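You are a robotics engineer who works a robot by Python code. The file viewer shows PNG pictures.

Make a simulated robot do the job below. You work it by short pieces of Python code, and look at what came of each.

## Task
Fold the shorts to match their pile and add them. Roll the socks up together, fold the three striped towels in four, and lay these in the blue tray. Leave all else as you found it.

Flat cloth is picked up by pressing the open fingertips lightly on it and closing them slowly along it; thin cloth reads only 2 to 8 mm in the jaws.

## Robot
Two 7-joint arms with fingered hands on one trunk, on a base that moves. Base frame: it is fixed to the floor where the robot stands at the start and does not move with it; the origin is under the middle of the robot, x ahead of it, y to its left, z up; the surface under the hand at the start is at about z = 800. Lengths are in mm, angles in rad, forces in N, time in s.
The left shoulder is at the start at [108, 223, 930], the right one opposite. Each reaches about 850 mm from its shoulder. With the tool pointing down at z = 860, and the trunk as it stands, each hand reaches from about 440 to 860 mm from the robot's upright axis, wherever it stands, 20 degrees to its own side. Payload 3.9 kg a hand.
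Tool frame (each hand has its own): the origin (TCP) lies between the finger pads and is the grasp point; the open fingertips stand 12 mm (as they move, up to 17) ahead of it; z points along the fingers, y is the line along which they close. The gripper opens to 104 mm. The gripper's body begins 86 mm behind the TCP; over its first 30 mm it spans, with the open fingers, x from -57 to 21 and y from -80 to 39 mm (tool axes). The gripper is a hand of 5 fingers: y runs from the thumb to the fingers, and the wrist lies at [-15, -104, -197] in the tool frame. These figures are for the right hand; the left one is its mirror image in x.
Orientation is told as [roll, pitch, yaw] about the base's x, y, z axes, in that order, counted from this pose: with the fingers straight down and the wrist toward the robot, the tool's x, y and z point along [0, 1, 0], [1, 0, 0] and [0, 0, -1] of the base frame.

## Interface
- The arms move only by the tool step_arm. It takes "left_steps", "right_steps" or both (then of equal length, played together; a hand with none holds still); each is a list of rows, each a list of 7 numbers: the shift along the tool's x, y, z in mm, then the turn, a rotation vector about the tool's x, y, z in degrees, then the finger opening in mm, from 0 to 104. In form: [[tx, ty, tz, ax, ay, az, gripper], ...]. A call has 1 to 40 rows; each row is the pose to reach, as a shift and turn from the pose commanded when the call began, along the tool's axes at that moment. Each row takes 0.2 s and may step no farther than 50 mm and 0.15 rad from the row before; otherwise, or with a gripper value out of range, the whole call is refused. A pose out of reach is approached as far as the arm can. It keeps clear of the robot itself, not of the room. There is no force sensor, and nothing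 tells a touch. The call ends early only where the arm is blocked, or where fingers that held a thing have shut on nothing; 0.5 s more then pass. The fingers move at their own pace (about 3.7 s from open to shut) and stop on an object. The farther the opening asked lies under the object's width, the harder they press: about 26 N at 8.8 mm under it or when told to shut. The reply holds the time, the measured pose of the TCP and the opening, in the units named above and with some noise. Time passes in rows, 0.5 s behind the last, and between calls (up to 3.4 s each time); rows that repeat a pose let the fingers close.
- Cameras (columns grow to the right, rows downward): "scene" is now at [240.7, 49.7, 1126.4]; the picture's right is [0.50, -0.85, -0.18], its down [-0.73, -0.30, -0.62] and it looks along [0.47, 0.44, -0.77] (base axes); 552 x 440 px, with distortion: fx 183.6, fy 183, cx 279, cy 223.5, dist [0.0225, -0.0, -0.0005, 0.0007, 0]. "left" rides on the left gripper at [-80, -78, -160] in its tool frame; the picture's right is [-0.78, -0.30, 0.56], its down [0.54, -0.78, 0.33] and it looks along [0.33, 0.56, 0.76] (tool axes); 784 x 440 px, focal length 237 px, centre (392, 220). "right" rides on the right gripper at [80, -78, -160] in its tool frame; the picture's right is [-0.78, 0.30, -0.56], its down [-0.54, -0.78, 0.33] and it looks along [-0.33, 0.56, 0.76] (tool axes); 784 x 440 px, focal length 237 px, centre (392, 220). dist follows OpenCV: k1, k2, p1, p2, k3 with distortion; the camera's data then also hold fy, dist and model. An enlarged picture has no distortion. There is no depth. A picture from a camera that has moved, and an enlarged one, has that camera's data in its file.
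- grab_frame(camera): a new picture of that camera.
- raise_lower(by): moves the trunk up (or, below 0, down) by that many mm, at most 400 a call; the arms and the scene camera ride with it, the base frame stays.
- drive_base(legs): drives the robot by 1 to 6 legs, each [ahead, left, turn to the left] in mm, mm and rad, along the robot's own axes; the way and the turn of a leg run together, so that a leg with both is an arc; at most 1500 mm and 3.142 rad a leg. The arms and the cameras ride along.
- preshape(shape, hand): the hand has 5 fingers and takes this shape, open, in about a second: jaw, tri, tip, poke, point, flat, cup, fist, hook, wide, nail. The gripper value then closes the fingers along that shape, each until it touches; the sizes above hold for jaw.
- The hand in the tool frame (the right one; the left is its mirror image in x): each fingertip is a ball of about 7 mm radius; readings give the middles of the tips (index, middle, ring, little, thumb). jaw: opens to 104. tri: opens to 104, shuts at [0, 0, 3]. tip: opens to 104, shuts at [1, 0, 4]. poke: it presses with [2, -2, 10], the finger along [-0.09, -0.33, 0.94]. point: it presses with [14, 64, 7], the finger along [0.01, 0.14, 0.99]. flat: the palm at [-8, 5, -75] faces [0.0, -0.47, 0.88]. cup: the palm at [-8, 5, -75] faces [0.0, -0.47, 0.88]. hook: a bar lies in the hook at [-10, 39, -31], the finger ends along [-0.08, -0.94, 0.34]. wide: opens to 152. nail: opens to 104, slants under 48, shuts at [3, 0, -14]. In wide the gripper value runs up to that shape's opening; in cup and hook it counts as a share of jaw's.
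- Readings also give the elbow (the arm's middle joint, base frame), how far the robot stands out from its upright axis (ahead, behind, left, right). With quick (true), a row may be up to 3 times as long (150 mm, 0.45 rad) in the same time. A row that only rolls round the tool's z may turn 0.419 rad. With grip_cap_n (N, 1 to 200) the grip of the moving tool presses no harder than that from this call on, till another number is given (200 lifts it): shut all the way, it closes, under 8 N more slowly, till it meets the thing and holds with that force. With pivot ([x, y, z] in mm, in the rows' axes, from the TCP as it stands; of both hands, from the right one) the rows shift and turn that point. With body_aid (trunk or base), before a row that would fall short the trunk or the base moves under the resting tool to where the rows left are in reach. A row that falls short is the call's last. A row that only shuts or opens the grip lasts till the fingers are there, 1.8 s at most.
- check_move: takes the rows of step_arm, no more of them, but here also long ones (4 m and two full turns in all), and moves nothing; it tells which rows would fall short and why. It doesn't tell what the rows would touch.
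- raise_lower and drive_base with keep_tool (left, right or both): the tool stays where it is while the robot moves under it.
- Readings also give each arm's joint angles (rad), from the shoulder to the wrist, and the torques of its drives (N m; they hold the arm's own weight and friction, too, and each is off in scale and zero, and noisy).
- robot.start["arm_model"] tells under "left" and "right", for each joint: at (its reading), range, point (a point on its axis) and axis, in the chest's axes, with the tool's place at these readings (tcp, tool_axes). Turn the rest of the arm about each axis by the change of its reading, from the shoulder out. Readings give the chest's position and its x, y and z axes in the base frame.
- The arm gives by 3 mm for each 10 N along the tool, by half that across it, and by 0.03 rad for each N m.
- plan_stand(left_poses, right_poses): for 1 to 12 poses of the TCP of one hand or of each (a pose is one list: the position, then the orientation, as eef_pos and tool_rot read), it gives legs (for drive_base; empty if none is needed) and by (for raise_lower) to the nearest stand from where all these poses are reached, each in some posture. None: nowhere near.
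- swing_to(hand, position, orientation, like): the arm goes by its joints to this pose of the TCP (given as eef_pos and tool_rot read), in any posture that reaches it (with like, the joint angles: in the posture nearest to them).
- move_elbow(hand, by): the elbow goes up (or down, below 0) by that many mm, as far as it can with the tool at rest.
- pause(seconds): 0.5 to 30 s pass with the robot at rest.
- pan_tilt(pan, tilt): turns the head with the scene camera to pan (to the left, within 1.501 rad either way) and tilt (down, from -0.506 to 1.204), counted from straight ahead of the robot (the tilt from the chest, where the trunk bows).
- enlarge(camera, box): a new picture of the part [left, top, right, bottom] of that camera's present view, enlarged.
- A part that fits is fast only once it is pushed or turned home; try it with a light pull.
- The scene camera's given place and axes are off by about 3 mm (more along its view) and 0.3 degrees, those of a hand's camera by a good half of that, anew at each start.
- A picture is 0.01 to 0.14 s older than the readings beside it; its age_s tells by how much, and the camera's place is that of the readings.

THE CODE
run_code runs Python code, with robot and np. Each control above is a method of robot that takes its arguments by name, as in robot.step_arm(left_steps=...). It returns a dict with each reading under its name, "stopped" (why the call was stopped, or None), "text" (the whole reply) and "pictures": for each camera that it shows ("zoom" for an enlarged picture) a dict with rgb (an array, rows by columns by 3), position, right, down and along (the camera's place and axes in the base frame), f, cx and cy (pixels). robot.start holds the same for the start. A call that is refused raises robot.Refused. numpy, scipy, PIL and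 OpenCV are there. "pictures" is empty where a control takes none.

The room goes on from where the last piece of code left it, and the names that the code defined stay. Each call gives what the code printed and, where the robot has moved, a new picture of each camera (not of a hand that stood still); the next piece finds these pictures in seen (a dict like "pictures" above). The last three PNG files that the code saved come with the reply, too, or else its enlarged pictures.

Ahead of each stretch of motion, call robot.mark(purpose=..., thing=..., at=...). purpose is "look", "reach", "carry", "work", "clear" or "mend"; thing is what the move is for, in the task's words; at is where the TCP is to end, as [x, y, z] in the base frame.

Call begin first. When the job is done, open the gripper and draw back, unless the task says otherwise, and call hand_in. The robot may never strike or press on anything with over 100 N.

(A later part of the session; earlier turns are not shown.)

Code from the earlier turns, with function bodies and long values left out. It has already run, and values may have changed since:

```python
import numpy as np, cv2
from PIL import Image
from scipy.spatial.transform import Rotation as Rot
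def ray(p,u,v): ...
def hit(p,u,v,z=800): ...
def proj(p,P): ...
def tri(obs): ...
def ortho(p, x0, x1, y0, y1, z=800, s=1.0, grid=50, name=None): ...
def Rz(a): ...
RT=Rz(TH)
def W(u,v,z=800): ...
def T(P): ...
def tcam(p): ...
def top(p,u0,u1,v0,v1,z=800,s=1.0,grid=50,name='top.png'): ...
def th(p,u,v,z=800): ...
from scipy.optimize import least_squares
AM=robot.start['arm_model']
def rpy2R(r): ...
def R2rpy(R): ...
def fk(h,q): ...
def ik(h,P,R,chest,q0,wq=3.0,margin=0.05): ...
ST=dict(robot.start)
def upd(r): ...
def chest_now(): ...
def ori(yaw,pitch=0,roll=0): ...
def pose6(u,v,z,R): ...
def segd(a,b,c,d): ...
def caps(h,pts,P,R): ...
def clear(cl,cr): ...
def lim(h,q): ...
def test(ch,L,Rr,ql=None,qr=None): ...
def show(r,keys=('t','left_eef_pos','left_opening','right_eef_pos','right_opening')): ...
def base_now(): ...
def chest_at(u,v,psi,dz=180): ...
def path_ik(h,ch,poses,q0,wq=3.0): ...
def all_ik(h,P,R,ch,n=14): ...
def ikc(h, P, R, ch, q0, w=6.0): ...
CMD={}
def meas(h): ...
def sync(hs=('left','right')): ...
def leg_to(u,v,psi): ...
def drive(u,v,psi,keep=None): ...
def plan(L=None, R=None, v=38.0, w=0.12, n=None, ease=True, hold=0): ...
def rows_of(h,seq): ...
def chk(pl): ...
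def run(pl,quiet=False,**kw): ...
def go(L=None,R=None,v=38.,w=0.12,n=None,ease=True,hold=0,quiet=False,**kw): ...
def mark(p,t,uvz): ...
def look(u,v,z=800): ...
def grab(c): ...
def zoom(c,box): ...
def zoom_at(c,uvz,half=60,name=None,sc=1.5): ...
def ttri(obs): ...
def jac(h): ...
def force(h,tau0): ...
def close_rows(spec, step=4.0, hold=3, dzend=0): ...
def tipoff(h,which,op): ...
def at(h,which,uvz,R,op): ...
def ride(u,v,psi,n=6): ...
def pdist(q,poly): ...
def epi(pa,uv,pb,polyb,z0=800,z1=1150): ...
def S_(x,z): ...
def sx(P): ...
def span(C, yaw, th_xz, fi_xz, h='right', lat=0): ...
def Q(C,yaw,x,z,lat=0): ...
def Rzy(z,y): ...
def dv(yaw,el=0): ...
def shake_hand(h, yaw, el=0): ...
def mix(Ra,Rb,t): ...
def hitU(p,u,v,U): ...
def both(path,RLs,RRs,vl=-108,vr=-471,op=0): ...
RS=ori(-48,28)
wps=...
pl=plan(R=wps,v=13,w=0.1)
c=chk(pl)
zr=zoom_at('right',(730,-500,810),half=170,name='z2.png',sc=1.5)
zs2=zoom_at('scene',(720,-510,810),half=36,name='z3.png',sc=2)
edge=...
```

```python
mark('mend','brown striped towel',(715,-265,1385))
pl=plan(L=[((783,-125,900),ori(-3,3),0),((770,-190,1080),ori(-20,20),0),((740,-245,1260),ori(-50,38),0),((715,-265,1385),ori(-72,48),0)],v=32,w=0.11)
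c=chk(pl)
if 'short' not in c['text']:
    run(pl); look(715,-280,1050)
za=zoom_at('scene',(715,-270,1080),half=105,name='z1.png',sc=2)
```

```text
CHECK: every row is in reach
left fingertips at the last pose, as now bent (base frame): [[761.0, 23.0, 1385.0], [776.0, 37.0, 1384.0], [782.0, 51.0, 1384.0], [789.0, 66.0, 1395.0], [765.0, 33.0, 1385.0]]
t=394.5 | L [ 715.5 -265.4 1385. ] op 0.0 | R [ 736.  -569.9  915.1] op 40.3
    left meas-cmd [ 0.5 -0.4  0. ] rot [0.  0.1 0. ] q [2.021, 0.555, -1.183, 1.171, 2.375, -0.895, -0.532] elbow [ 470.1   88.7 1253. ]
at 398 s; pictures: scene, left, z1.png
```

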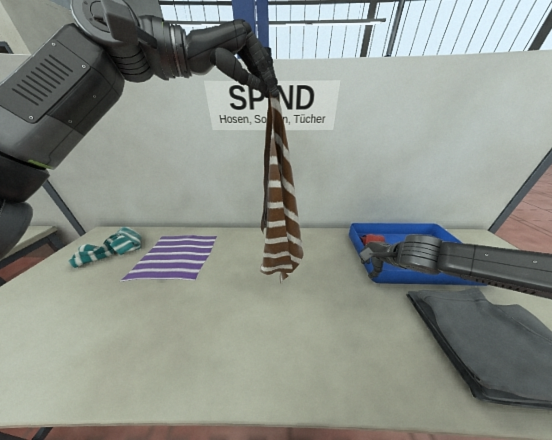

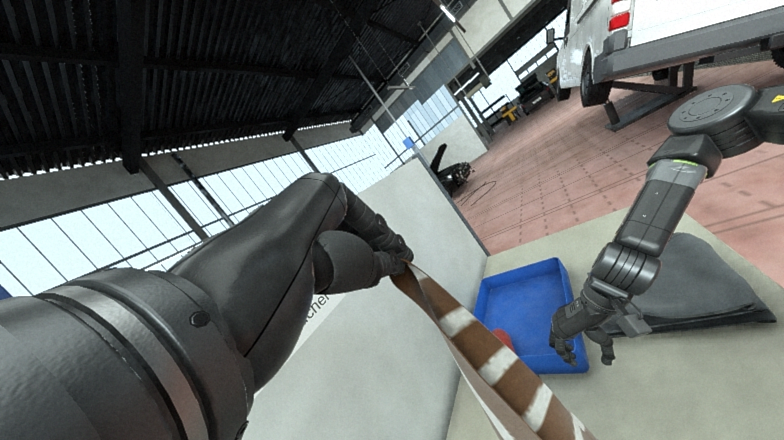

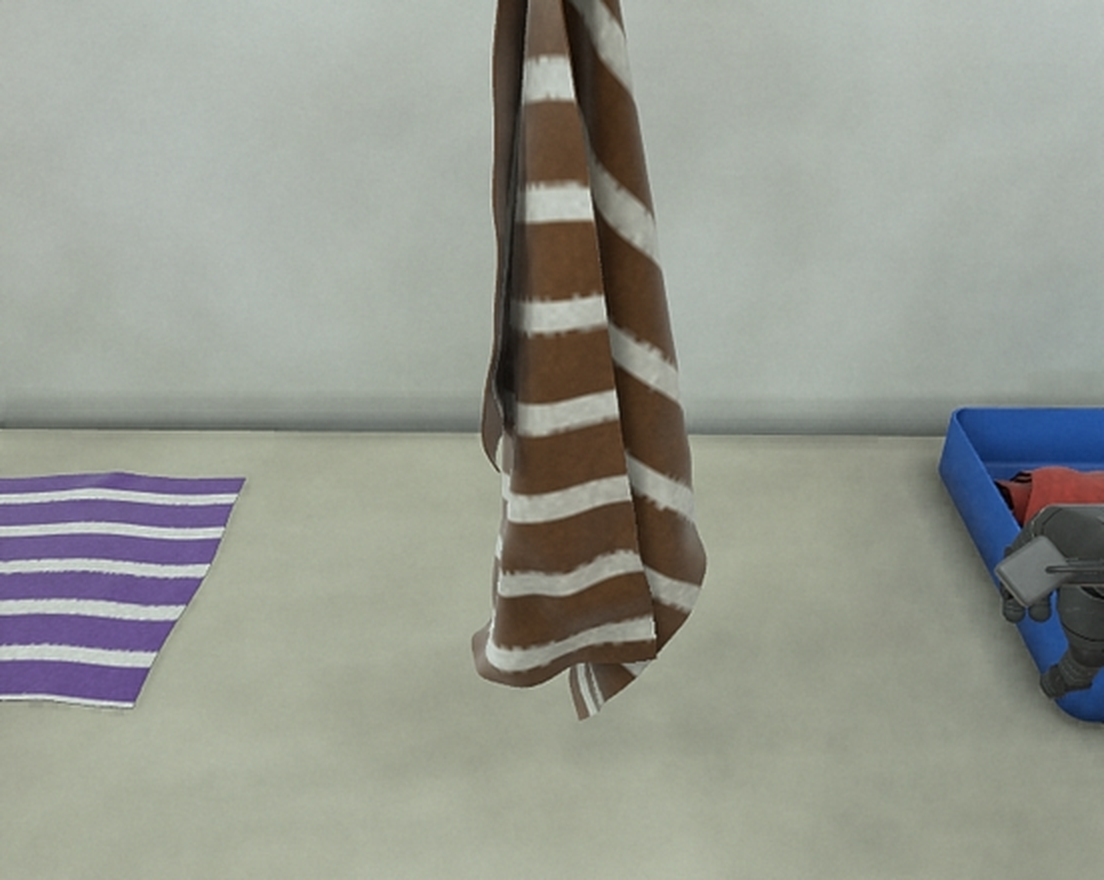

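```python
Pb=T(meas('left')[0])
for z in (950,960,970,980,990):
    X=th(za,657/2,658/2,z); print(z,X,np.linalg.norm(X-Pb).round())
RR=Rzy(dv(88,-10),dv(-2,-8))
mark('reach','brown striped towel',(665,-295,985))
pl=plan(R=[((700,-500,965),mix(CMD['right'][1],RR,.5),36),((668,-385,985),RR,30)],v=24,w=0.125)
c=chk(pl)
if 'short' not in c['text']: run(pl)
zs=zoom_at('scene',(670,-300,980),half=45,name='z1.png',sc=2)
zr=zoom_at('right',(670,-300,980),half=120,name='z2.png',sc=1.6)
```

```text
950 [ 688.4 -327.2  950. ] 440.0
960 [ 679.  -326.2  960. ] 431.0
970 [ 669.5 -325.3  970. ] 422.0
980 [ 660.1 -324.4  980. ] 413.0
990 [ 650.7 -323.4  990. ] 404.0
CHECK: every row is in reach
right fingertips at the last pose, as now bent (base frame): [[790.0, -82.0, 987.0], [789.0, -85.0, 970.0], [790.0, -92.0, 954.0], [795.0, -105.0, 941.0], [738.0, -102.0, 988.0]]
t=402.2 | L [ 715.3 -265.3 1385.1] op 0.0 | R [ 669.2 -385.3  985.5] op 30.7
    right meas-cmd [ 1.2 -0.3  0.5] rot [0.1 0.2 0.1] q [1.607, 1.068, -1.929, 1.976, 1.765, 0.134, 1.225] elbow [ 370.3 -791.3 1126. ]
at 403 s; pictures: scene, right, z1.png, z2.png
```

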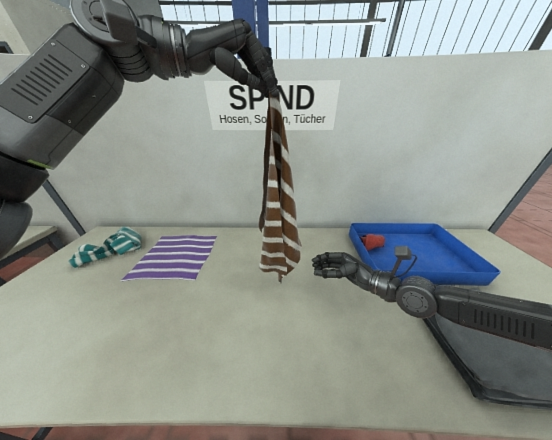

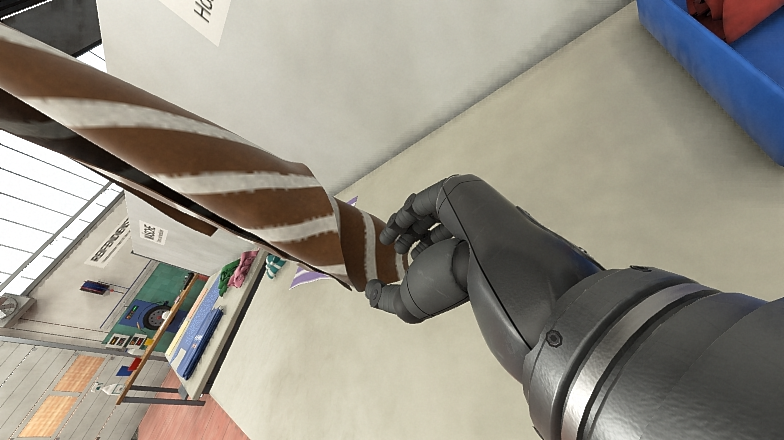

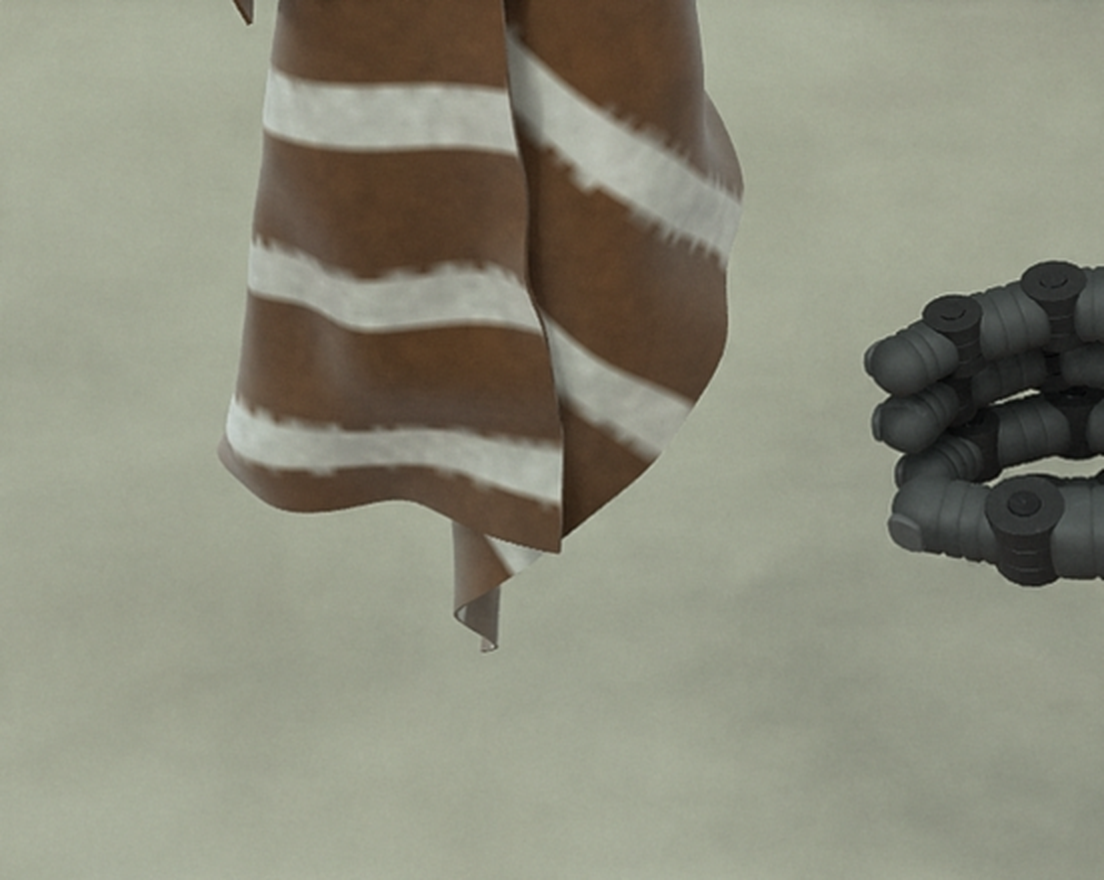

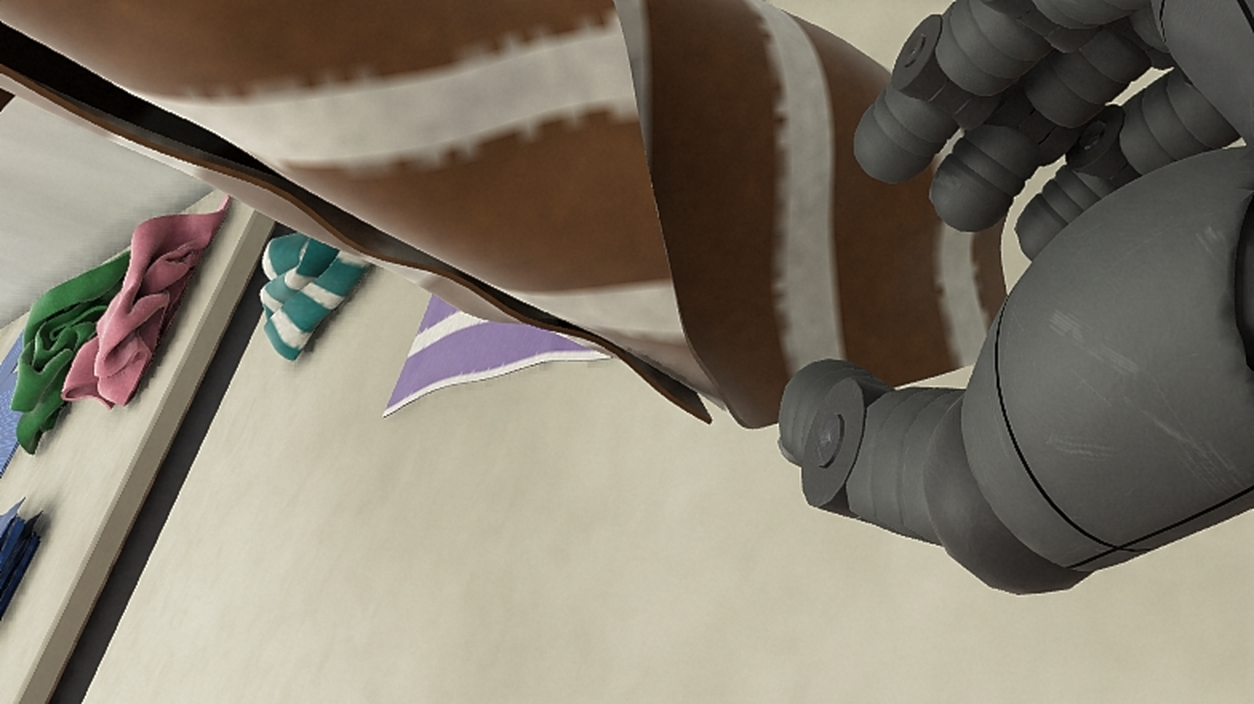

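```python
print('A',ttri([(zs,560/2,552/2),(zr,712/1.6,422/1.6)]))
e2=np.array([(0,75),(130,130),(270,185),(350,245),(440,275),(520,315),(610,350),(660,385),(712,422)])/1.6
for uv in [(561,475),(545,330),(528,240),(515,125)]: print('edge2',uv,epi(zs,(uv[0]/2,uv[1]/2),zr,e2))
cd=np.array([(615,0),(650,170),(680,330),(720,395),(750,428),(780,420),(890,388),(970,368)])/1.6
for uv in [(745,195),(728,300),(715,370),(690,410),(650,465),(600,510),(565,540),(510,575),(455,612)]: print('cd',uv,epi(zs,(uv[0]/2,uv[1]/2),zr,cd))
print(T(zr['position']))
zr2=zoom_at('right',(668,-315,985),half=45,name='z2.png',sc=1.6)
```

```text
A (array([ 662.2, -301.2,  956.4]), array([1.6, 1.6]))
edge2 (561, 475) [(array([ 667., -301.,  975.]), array([405., 237.]))]
edge2 (545, 330) [(array([ 671., -297., 1017.]), array([290., 178.]))]
edge2 (528, 240) [(array([ 673., -293., 1042.]), array([207., 144.]))]
edge2 (515, 125) [(array([ 676., -290., 1071.]), array([106.,  92.]))]
cd (745, 195) [(array([ 709., -345., 1025.]), array([387.,  15.]))]
cd (728, 300) [(array([ 690., -340., 1009.]), array([404., 103.]))]
cd (715, 370) [(array([ 678., -337.,  999.]), array([417., 159.]))]
cd (690, 410) [(array([ 672., -331.,  991.]), array([422., 189.]))]
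cd (650, 465) [(array([ 667., -322.,  978.]), array([435., 224.]))]
cd (600, 510) [(array([ 666., -311.,  964.]), array([449., 246.]))]
cd (565, 540) [(array([ 667., -303.,  953.]), array([460., 258.]))]
cd (510, 575) [(array([ 670., -290.,  936.]), array([478., 265.]))]
cd (455, 612) [(array([ 691., -276.,  899.]), array([538., 248.]))]
[ 599.  -525.3 1102.3]
at 403 s; pictures: z2.png
```

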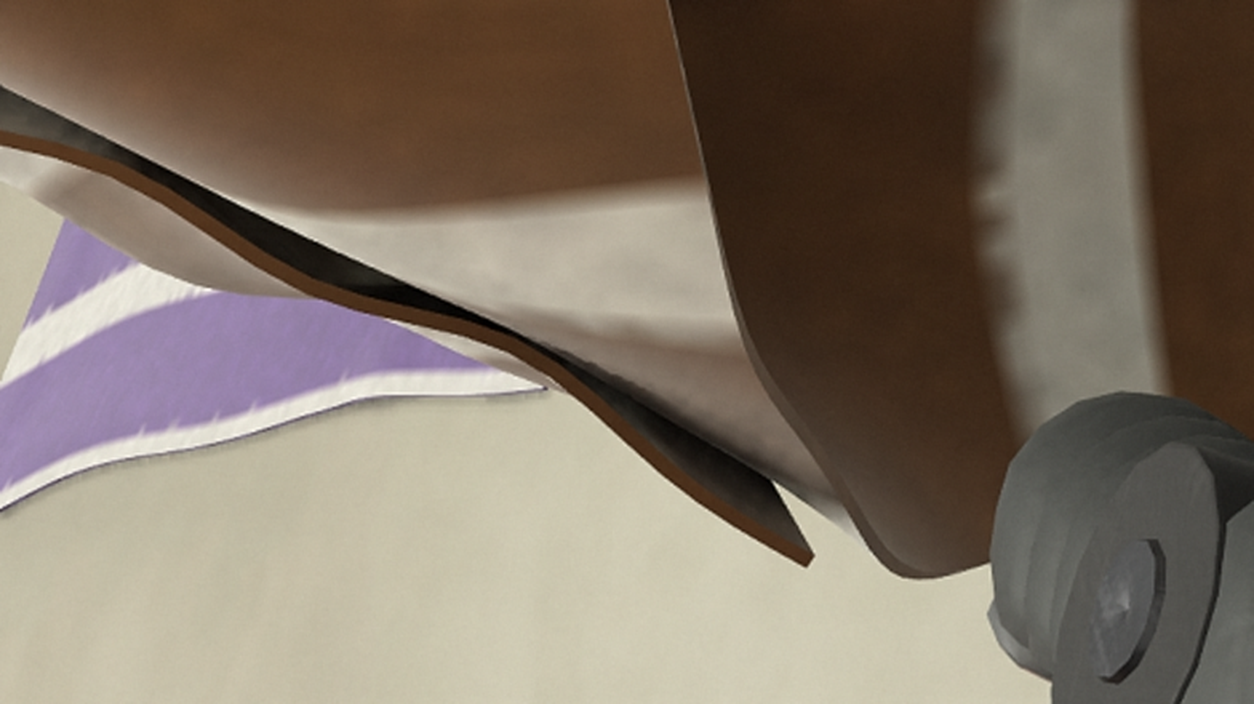

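```python
zr3=zoom('right',[0,30,300,260]); Image.fromarray(zr3['rgb']).resize((int(zr3['rgb'].shape[1]*1.6),int(zr3['rgb'].shape[0]*1.6)),Image.LANCZOS).save('z2.png')
zl3=zoom('left',[380,240,640,440]); Image.fromarray(zl3['rgb']).resize((int(zl3['rgb'].shape[1]*1.6),int(zl3['rgb'].shape[0]*1.6)),Image.LANCZOS).save('z3.png')
zs3=zoom_at('scene',(690,-280,1230),half=75,name='z1.png',sc=2)
print(zr3['rgb'].shape,zl3['rgb'].shape)
```

```text
(440, 784, 3) (440, 784, 3)
at 403 s; pictures: z2.png, z3.png, z1.png
```

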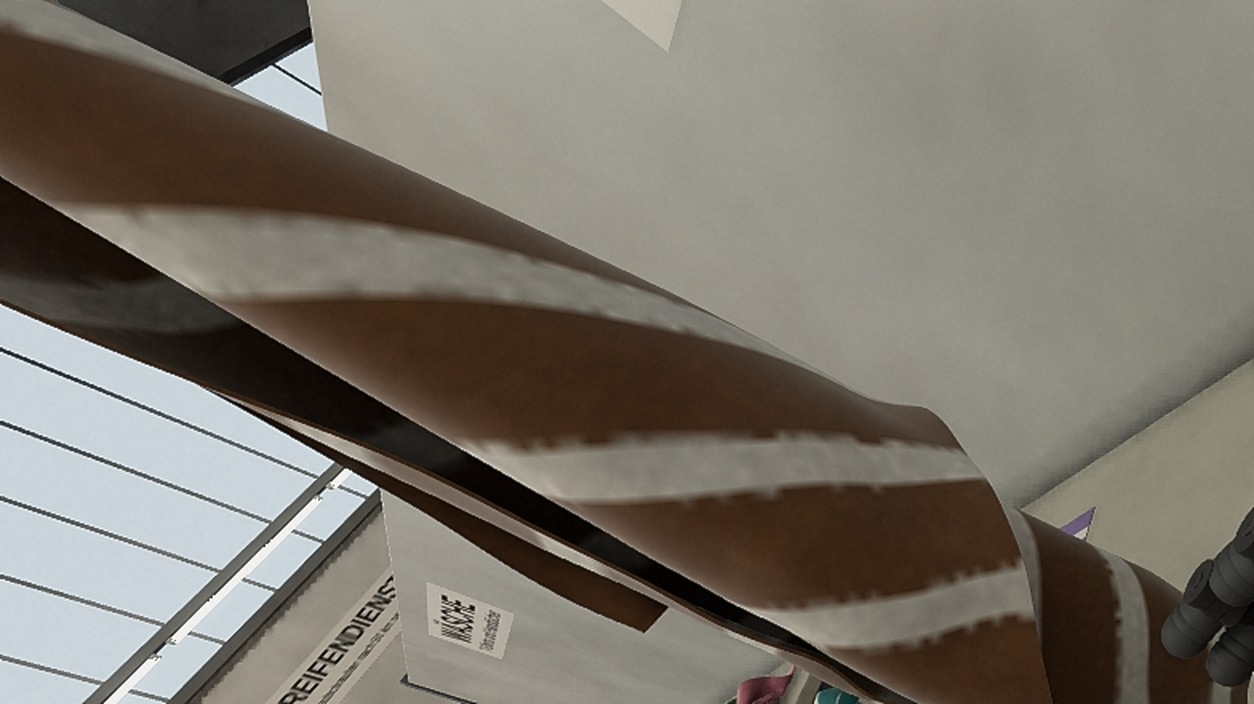

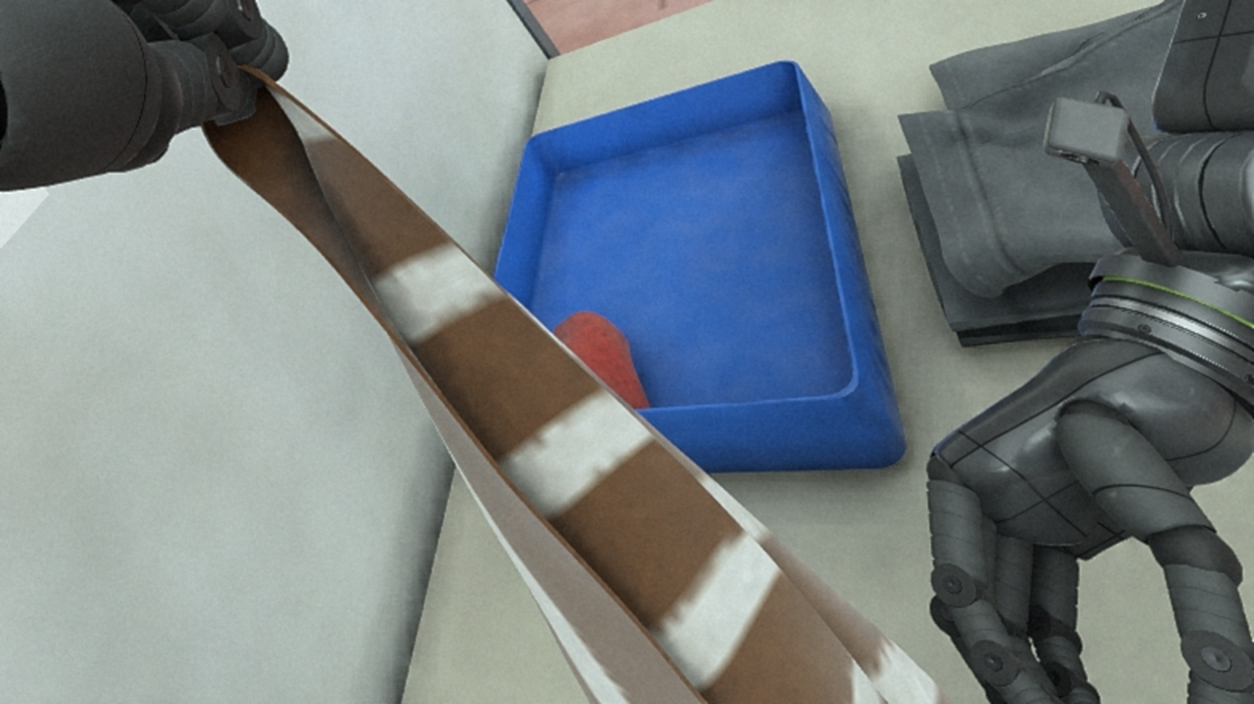

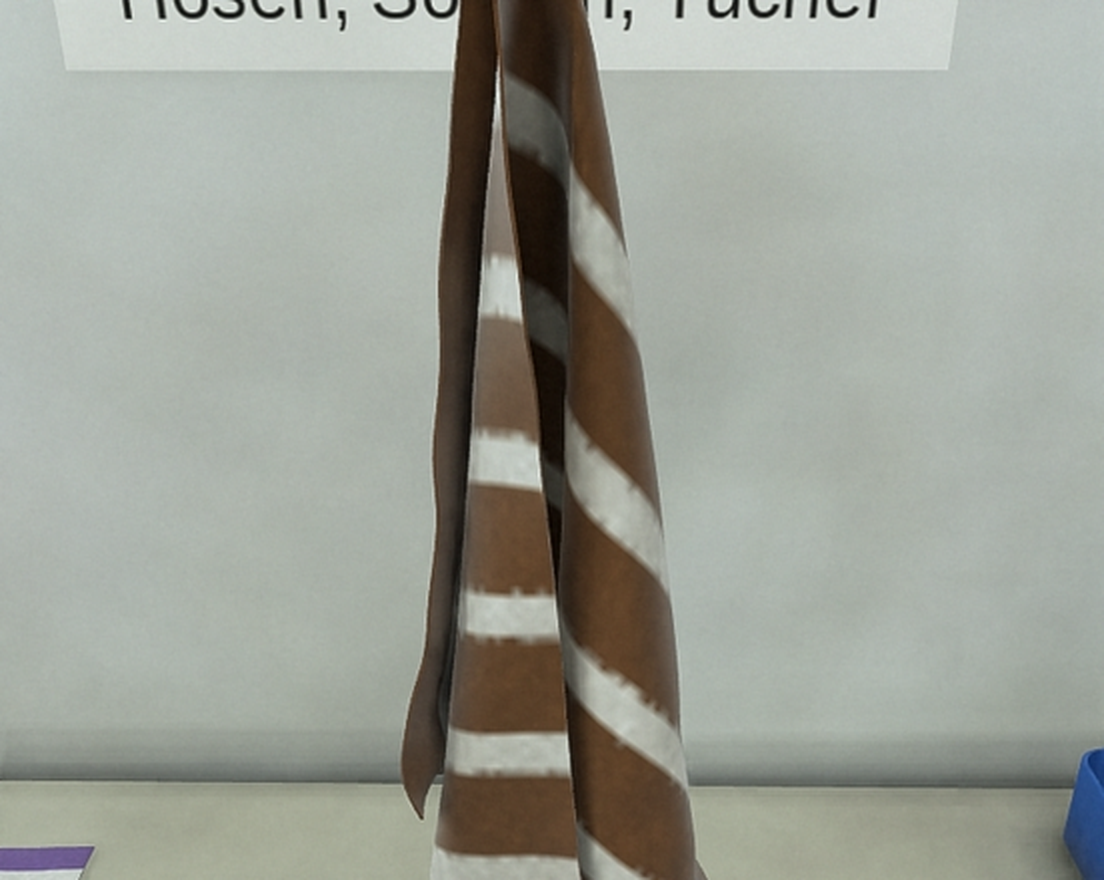

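```python
e=np.array([(0,303),(100,343),(200,383),(350,443),(450,487),(560,540),(660,590),(760,640),(830,672)])/1.6
for uv in [(505,130),(522,285),(532,375),(541,465),(549,540),(556,615),(570,752),(577,860)]: print('edge',uv,epi(zs3,(uv[0]/2,uv[1]/2),zr3,e))
e_l=np.array([(270,80),(350,155),(450,240),(500,285),(600,385),(655,440),(750,540),(790,580),(860,670),(885,703)])/1.6
for uv in [(500,40),(505,130),(522,285),(532,375),(541,465),(549,540)]: print('edgeL',uv,epi(zs3,(uv[0]/2,uv[1]/2),zl3,e_l))
sil=np.array([(0,178),(150,268),(300,352),(450,437),(600,525),(750,608)])/1.6
for V_ in (-285,):
    for uv in sil:
        o,d=ray(zr3,*uv); o=T(o); d=T(d*1000)/1000; print('sil',(o+d*(V_-o[1])/d[1]).round())
for uv in [(567,290),(566,460),(562,600),(636,330),(665,560),(688,790),(483,290),(472,465),(460,615)]: print(uv,hitU(zs3,uv[0]/2,uv[1]/2,705))
```

```text
edge (505, 130) []
edge (522, 285) []
edge (532, 375) []
edge (541, 465) []
edge (549, 540) [(array([ 684., -278., 1201.]), array([ 88., 224.]))]
edge (556, 615) [(array([ 684., -281., 1175.]), array([191., 266.]))]
edge (570, 752) [(array([ 681., -285., 1125.]), array([346., 337.]))]
edge (577, 860) [(array([ 677., -288., 1082.]), array([451., 388.]))]
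edgeL (500, 40) [(array([ 694., -266., 1338.]), array([265., 138.]))]
edgeL (505, 130) [(array([ 689., -267., 1317.]), array([312., 178.]))]
edgeL (522, 285) [(array([ 685., -271., 1278.]), array([385., 250.]))]
edgeL (532, 375) [(array([ 683., -274., 1253.]), array([427., 294.]))]
edgeL (541, 465) [(array([ 681., -276., 1226.]), array([471., 339.]))]
edgeL (549, 540) [(array([ 680., -279., 1203.]), array([506., 379.]))]
sil [ 704. -285. 1231.]
sil [ 700. -285. 1209.]
sil [ 698. -285. 1184.]
sil [ 694. -285. 1154.]
sil [ 689. -285. 1119.]
sil [ 685. -285. 1077.]
(567, 290) [ 705.  -283.6 1271.5]
(566, 460) [ 705.  -283.5 1219. ]
(562, 600) [ 705.  -282.3 1170. ]
(636, 330) [ 705.  -304.4 1259.8]
(665, 560) [ 705.  -316.3 1184.8]
(688, 790) [ 705.  -328.6 1093.3]
(483, 290) [ 705.  -258.7 1271.5]
(472, 465) [ 705.  -253.5 1217.3]
(460, 615) [ 705.  -247.6 1164.1]
at 403 s; pictures: none, as the robot has not moved
```

```python
def RH(yaw,el=-5): return Rzy(dv(yaw,el),dv(yaw-90,-3))
wps=[((640,-372,1120),RH(58),20),((652,-318,1240),RH(30),14),at('right','fing',(682,-297,1260),RH(25),14),at('right','fing',(699,-273,1260),RH(25),14)]
pl=plan(R=wps[:3],v=26,w=0.12)
c=chk(pl)
if 'short' not in c['text']:
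    run(pl)
zs=zoom_at('scene',(690,-280,1250),half=45,name='z1.png',sc=2)
zr=zoom_at('right',(690,-275,1260),half=100,name='z2.png',sc=1.6)
```

```text
CHECK: right hand would fall short: row 6, 7, 8, 9, 10, 11, 12, 13, 14, 15 (row 6: joint 3, 5 at its end (1 is at the shoulder); short by 8.0 mm and 0.035 rad; another posture of the arm reaches the last pose; with body_aid the robot looks for a place from which the rows are in reach)
right fingertips at the last pose, as now bent (base frame): [[751.0, -15.0, 1268.0], [750.0, -15.0, 1251.0], [745.0, -19.0, 1236.0], [737.0, -29.0, 1221.0], [715.0, 16.0, 1265.0]]
at 403 s; pictures: scene, z1.png, z2.png
```

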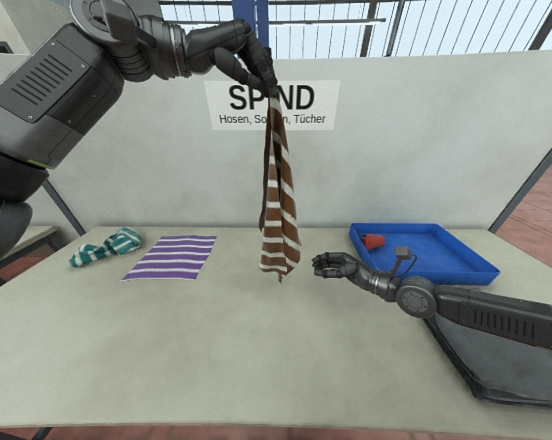

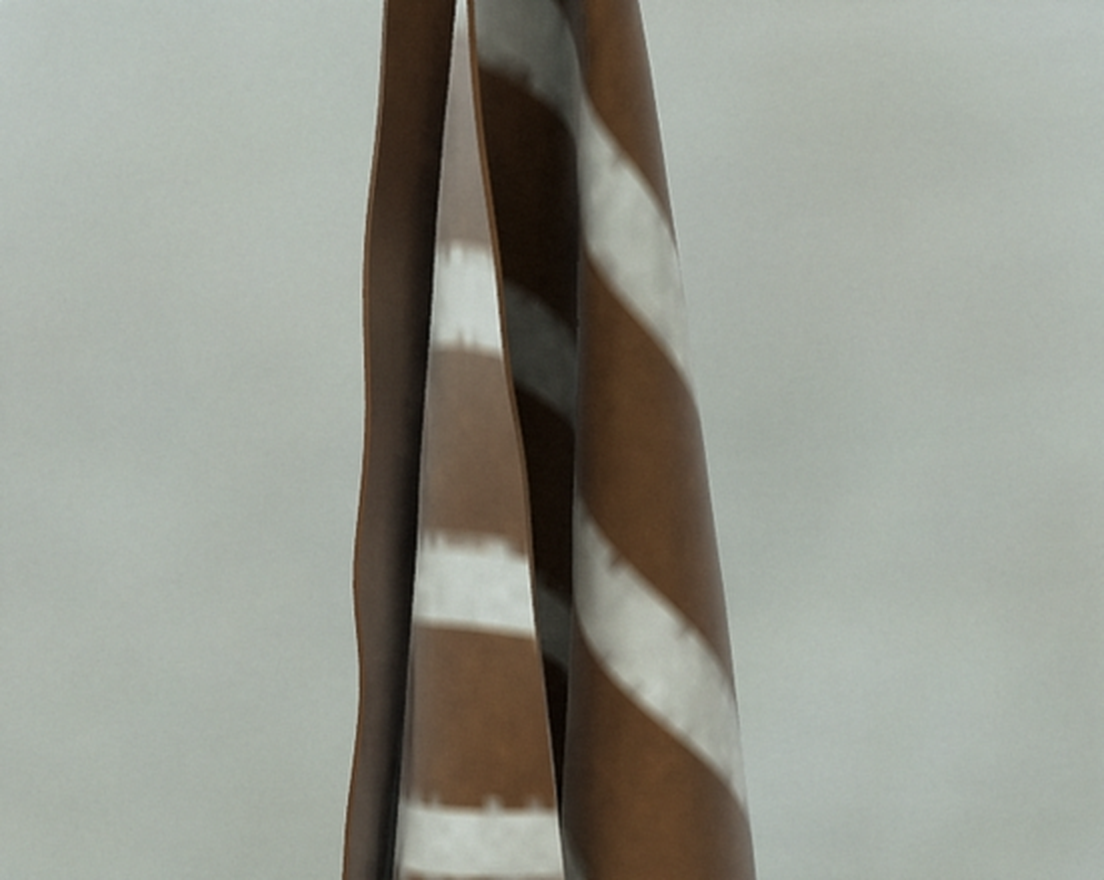

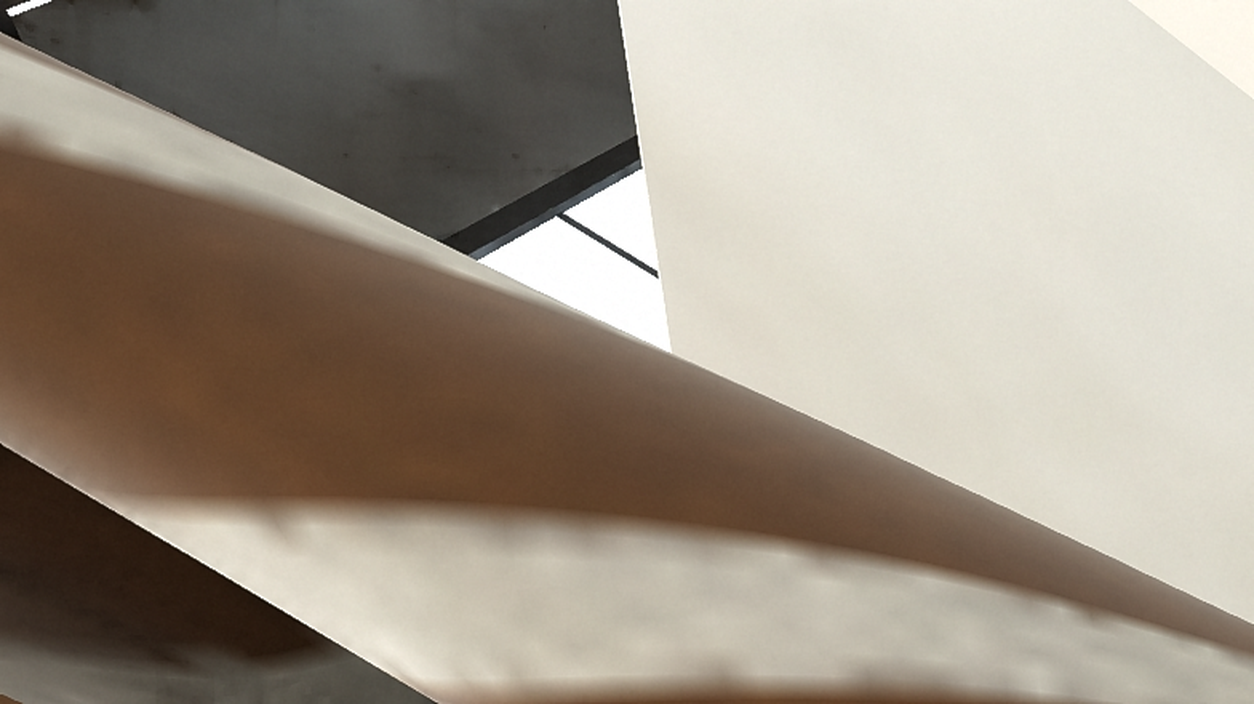

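```python
def RH(yaw,el=-5,ry=-3): return Rzy(dv(yaw,el),dv(yaw-90,ry))
def slide(el,dy=0,ry=-3): return [at('right','fing',p,RH(y+dy,el,ry),14) for p,y in (((682,-297,1260),25),((699,-273,1260),25),((698,-269,1175),35),((684,-271,1080),50),((669,-281,975),60))]
for el0,el,ry in ((-35,-15,-3),(-45,-20,-3),(-35,-15,10),(-45,-15,-15),(-30,-10,15)):
    wps=[((650,-385,1050),RH(75,el0,ry),24),((650,-340,1200),RH(40,el0,ry),14)]+slide(el,0,ry)
    pl=plan(R=wps,v=40,w=0.14,ease=False); print(el0,el,ry,len(pl['right']))
    r=robot.check_move(right_steps=rows_of('right',pl['right'][:40])); print('  ',r['text'].split('\n')[0][:260])
```

```text
-35 -15 -3 19
   right hand would fall short: row 3, 4, 5, 6, 7, 8, 9, 10, 11, 12, 13, 14, 15, 16, 17, 18, 19 (row 3: joint 3, 5 at its end (1 is at the shoulder); short by 19.0 mm and 0.122 rad; another posture of the arm reaches the last pose; with body_aid the robot looks f
-45 -20 -3 21
   right hand would fall short: row 3, 4, 5, 6, 7, 8, 9, 10, 11, 12, 13, 14, 15, 16, 17, 18, 19, 20, 21 (row 3: joint 3, 5 at its end (1 is at the shoulder); short by 11.0 mm and 0.087 rad; another posture of the arm reaches the last pose; with body_aid the robot
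-35 -15 10 20
   right hand would fall short: row 4, 5, 6, 7, 8, 9, 10, 11, 12, 13, 14, 15, 16, 17, 18, 19 (row 4: joint 3, 5 at its end (1 is at the shoulder); short by 21.0 mm and 0.122 rad; another posture of the arm reaches the last pose; with body_aid the robot looks for 
-45 -15 -15 22
   right hand would fall short: row 3, 4, 5, 6, 7, 8, 9, 10, 11, 12, 13, 14, 15, 16, 17, 18, 19, 20, 21, 22 (row 3: joint 3, 5 at its end (1 is at the shoulder); short by 13.0 mm and 0.122 rad; another posture of the arm reaches the last pose; with body_aid the r
-30 -10 15 19
   right hand would fall short: row 4, 5, 6, 7, 8, 9, 10, 11, 12, 13, 14, 15, 16, 17 (row 4: joint 3, 5 at its end (1 is at the shoulder); short by 6.0 mm and 0.017 rad; another posture of the arm reaches the last pose; with body_aid the robot looks for a place f
at 403 s; pictures: scene
```

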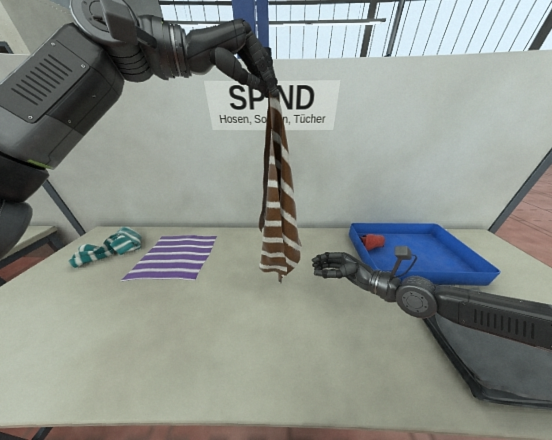

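```python
cp,cR=chest_now(); q0=np.array(ST['right_joint angles'])
def pose_q(h,q):
    cp,cR=chest_now(); p,r,_=fk(h,q); return T(cp+cR@p),cR@r
def desc(R):
    z=RT.T@R[:,2]; y=RT.T@R[:,1]
    return 'z yaw %.0f el %.0f | y yaw %.0f el %.0f'%(np.degrees(np.arctan2(z[1],z[0])),np.degrees(np.arcsin(z[2])),np.degrees(np.arctan2(y[1],y[0])),np.degrees(np.arcsin(y[2])))
for d6 in (0,-0.3,-0.6):
    q=q0.copy(); q[5]+=d6; p,R=pose_q('right',q); print(p.round(),desc(R))
for p,y in (((682,-297,1260),25),((698,-269,1175),35),((684,-271,1080),50),((669,-281,975),60)):
    wp=at('right','fing',p,RH(y,-10),14)
    q,e,pts=ikc('right',W(*wp[0]),wp[1],(cp,cR),np.array([1.2,0.5,-1,2,0,-1.2,2.])); print(q.round(2),round(e,1),T(pts[3]).round())
```

```text
[ 668. -387.  986.] z yaw 88 el -10 | y yaw -3 el -8
[ 636. -389.  929.] z yaw 97 el -21 | y yaw -0 el -19
[ 595. -407.  880.] z yaw 110 el -30 | y yaw 0 el -30
[ 1.2 -0.3 -0.6  2.  -0.7 -2.   1.9] 0.4 [ 484. -403. 1016.]
[ 1.  -0.1 -0.8  2.1 -0.5 -1.8  2.1] 0.2 [ 464. -456.  952.]
[ 0.7  0.1 -0.7  2.2 -0.3 -1.4  2. ] 0.1 [ 393. -523.  872.]
[ 0.3  0.2 -0.6  2.2 -0.1 -0.9  1.9] 0.1 [ 289. -564.  826.]
at 403 s; pictures: none, as the robot has not moved
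```

```python
def rotp(p,a=28,c=(715,-265)):
    v=np.array(p[:2],float)-c; a=np.radians(a); return (c[0]+v[0]*np.cos(a)-v[1]*np.sin(a),c[1]+v[0]*np.sin(a)+v[1]*np.cos(a),p[2])
def slide(el,ry=-3): return [at('right','fing',rotp(p),RH(y+28,el,ry),14) for p,y in (((682,-297,1260),25),((699,-273,1260),25),((698,-269,1175),35),((684,-271,1080),50),((669,-281,975),60))]
best=None
for first,el,ry in ((((655,-392,1000),RH(95,-24,-20),26),-12,-8),(((655,-392,1010),RH(92,-30,-25),26),-15,-10)):
    wps=[first,((662,-370,1150),RH(68,-22,-15),14)]+slide(el,ry)
    pl=plan(R=wps,v=30,w=0.12,ease=False); print(el,ry,len(pl['right']))
    r=robot.check_move(right_steps=rows_of('right',pl['right'][:40])); print('  ',r['text'].split('\n')[0][:260])
    if best is None and 'short' not in r['text']: best=(wps,el,ry)
```

```text
-12 -8 23
   right hand would fall short: row 5, 6, 7, 8, 9, 10, 11, 12, 13, 14, 15, 16, 17, 18 (row 5: joint 3, 5 at its end (1 is at the shoulder); short by 33.0 mm and 0.087 rad; another posture of the arm reaches the last pose; with body_aid the robot looks for a place
-15 -10 24
   right hand would fall short: row 3, 4, 5, 6, 7, 8, 9, 10, 11, 12, 13, 14, 15, 16, 17, 18, 19 (row 3: joint 3 at its end (1 is at the shoulder); short by 3.0 mm and 0.035 rad; another posture of the arm reaches the last pose; with body_aid the robot looks for a
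at 403 s; pictures: scene
```

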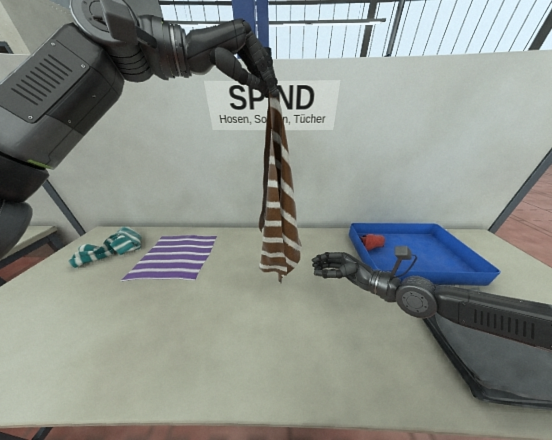

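```python
def ike(h,P,R,q0,ez,ch=None):
    cp,cR=ch or chest_now(); Pc=cR.T@(np.array(P)-cp); Rc=cR.T@R
    rg=np.array(AM[h]['range'])
    def f(q):
        p,r,pts=fk(h,q)
        return np.r_[p-Pc,300*Rot.from_matrix(r@Rc.T).as_rotvec(),0.05*((cR@pts[3]+cp)[2]-ez)]
    s=least_squares(f,np.clip(q0,rg[:,0]+.04,rg[:,1]-.04),bounds=(rg[:,0]+.03,rg[:,1]-.03),max_nfev=80)
    return s.x,float(np.linalg.norm(s.fun[:6])),T((cR@fk(h,s.x)[2][3])+cp)
sl=slide(-12,-8)
pre=at('right','fing',rotp((672,-315,1258)),RH(53,-12,-8),14)
for ez in (1050,1120,1200):
    q,e,E=ike('right',W(*pre[0]),pre[1],np.array([1.8,0.4,-1.5,2,0.3,-1.0,2.]),ez); print(ez,q.round(2),round(e,1),E.round())
    for t in (.25,.5,.75): p,R=pose_q('right',q0+(q-q0)*t); print('    ',p.round(),desc(R))
    qq=q
    for wp,dz in zip(sl[1:],(0,-30,-70,-110)):
        qq,e,E=ike('right',W(*wp[0]),wp[1],qq,ez+dz); print('   slide',qq.round(2),round(e,1),E.round())
```

```text
1050 [ 1.3  0.2 -0.5  2.1  0.4 -1.8  2.2] 0.0 [ 509. -579. 1050.]
     [ 624. -280. 1020.] z yaw 105 el -23 | y yaw 12 el -6
     [ 627. -232. 1078.] z yaw 98 el -34 | y yaw 9 el 0
     [ 660. -239. 1178.] z yaw 76 el -29 | y yaw -11 el 6
   slide [ 1.3  0.1 -0.6  2.   0.2 -1.8  2.1] 0.0 [ 516. -526. 1050.]
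   slide [ 1.2  0.4 -0.8  2.1  0.4 -1.4  2.3] 0.0 [ 486. -624. 1020.]
   slide [ 1.   0.6 -0.8  2.1  0.6 -0.9  2.1] 0.0 [ 424. -695.  980.]
   slide [ 0.7  0.7 -0.8  2.   0.9 -0.6  1.6] 0.0 [ 367. -716.  940.]
1120 [ 1.5  0.5 -0.8  2.1  0.6 -1.6  2.5] 0.0 [ 495. -656. 1120.]
     [ 636. -308. 1021.] z yaw 101 el -20 | y yaw 7 el -11
     [ 642. -273. 1068.] z yaw 97 el -30 | y yaw 1 el -10
     [ 671. -275. 1153.] z yaw 76 el -28 | y yaw -16 el -4
   slide [ 1.5  0.3 -0.9  2.   0.5 -1.6  2.5] 0.0 [ 515. -603. 1120.]
   slide [ 1.4  0.5 -1.1  2.1  0.5 -1.3  2.6] 0.0 [ 485. -670. 1090.]
   slide [ 1.2  0.8 -1.2  2.1  0.5 -0.8  2.4] 0.0 [ 433. -728. 1050.]
   slide [ 1.   0.8 -1.2  2.   0.6 -0.4  2.1] 0.0 [ 392. -747. 1010.]
1200 [ 1.8  0.6 -1.2  2.1  0.7 -1.4  2.7] 0.0 [ 464. -698. 1200.]
     [ 646. -327. 1025.] z yaw 98 el -17 | y yaw 4 el -14
     [ 653. -302. 1069.] z yaw 94 el -26 | y yaw -4 el -15
     [ 678. -301. 1146.] z yaw 75 el -27 | y yaw -20 el -10
   slide [ 1.8  0.5 -1.2  2.   0.7 -1.5  2.8] 0.0 [ 492. -649. 1200.]
   slide [ 1.7  0.6 -1.4  2.1  0.6 -1.1  2.8] 0.0 [ 472. -694. 1170.]
   slide [ 1.6  0.8 -1.6  2.1  0.4 -0.7  2.8] 0.0 [ 438. -740. 1130.]
   slide [ 1.4  0.9 -1.7  2.  -0.  -0.3  3. ] 0.0 [ 417. -754. 1085.]
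at 403 s; pictures: none, as the robot has not moved
```

```python
import itertools
good=[]
for zy,el0,ry0,p1 in itertools.product((100,112),(-22,-35),(-8,8),((650,-388,1030),(655,-390,1090))):
    wps=[(p1,RH(zy,el0,ry0),26),((662,-372,1180),RH(78,-25,0),14)]+slide(-12,-5)
    pl=plan(R=wps,v=30,w=0.11,ease=False)
    r=robot.check_move(right_steps=rows_of('right',pl['right'][:40])); t=r['text'].split('\n')[0]
    print(zy,el0,ry0,p1,len(pl['right']),t[:150])
    if 'short' not in t: good.append(wps)
```

```text
100 -22 -8 (650, -388, 1030) 24 every row is in reach
100 -22 -8 (655, -390, 1090) 23 every row is in reach
100 -22 8 (650, -388, 1030) 25 every row is in reach
100 -22 8 (655, -390, 1090) 24 every row is in reach
100 -35 -8 (650, -388, 1030) 25 every row is in reach
100 -35 -8 (655, -390, 1090) 24 every row is in reach
100 -35 8 (650, -388, 1030) 26 every row is in reach
100 -35 8 (655, -390, 1090) 26 every row is in reach
112 -22 -8 (650, -388, 1030) 25 every row is in reach
112 -22 -8 (655, -390, 1090) 25 every row is in reach
112 -22 8 (650, -388, 1030) 27 every row is in reach
112 -22 8 (655, -390, 1090) 27 every row is in reach
112 -35 -8 (650, -388, 1030) 27 right hand would fall short: row 10 (row 10: joint 3, 7 at its end (1 is at the shoulder); short by 23.0 mm and 0.07 rad; another posture of the arm r
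112 -35 -8 (655, -390, 1090) 27 right hand would fall short: row 8, 9, 10, 11 (row 8: joint 3, 7 at its end (1 is at the shoulder); short by 18.0 mm and 0.105 rad; another posture of
112 -35 8 (650, -388, 1030) 28 every row is in reach
112 -35 8 (655, -390, 1090) 28 every row is in reach
at 403 s; pictures: scene
```

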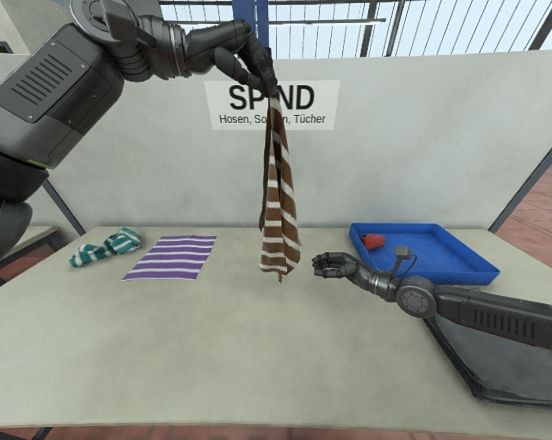

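```python
mark('reach','brown striped towel',(685,-300,1260))
PL=(715,-265,1385)
Rw=[((652,-388,1060),RH(100,-23,-3),26),((662,-372,1180),RH(78,-25,0),14),at('right','fing',rotp((678,-303,1260)),RH(53,-12,-5),14)]
Lw=[(PL,ori(-62,48),0),(PL,ori(-50,48),0),(PL,ori(-44,48),0)]
pl=plan(L=Lw,R=Rw,v=28,w=0.11)
c=chk(pl)
if 'short' not in c['text']: run(pl)
zs=zoom_at('scene',(700,-285,1250),half=45,name='z1.png',sc=2)
zr=zoom_at('right',(695,-285,1250),half=120,name='z2.png',sc=1.6)
```

```text
CHECK: every row is in reach
left fingertips at the last pose, as now bent (base frame): [[764.0, 24.0, 1385.0], [773.0, 43.0, 1384.0], [771.0, 59.0, 1384.0], [770.0, 75.0, 1395.0], [765.0, 36.0, 1385.0]]
right fingertips at the last pose, as now bent (base frame): [[778.0, -20.0, 1268.0], [775.0, -23.0, 1251.0], [772.0, -30.0, 1236.0], [769.0, -45.0, 1223.0], [731.0, -10.0, 1266.0]]
t=406.9 | L [ 715.3 -265.  1385. ] op 0.0 | R [ 687.1 -309.2 1264.8] op 13.4
    left meas-cmd [ 0.3 -0.   0. ] rot [-0.1  0.  -0.1] q [2.438, 0.667, -1.728, 1.567, 1.747, -0.469, 0.436] elbow [ 396.4  119.7 1329. ]
    right meas-cmd [-0.2  1.   0.3] rot [ 0.2 -0.1  0. ] q [2.276, 0.653, -1.703, 2.114, 0.785, -1.147, 3.016] elbow [ 418.7 -696.7 1298. ]
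at 407 s; pictures: scene, right, left, z1.png, z2.png
```

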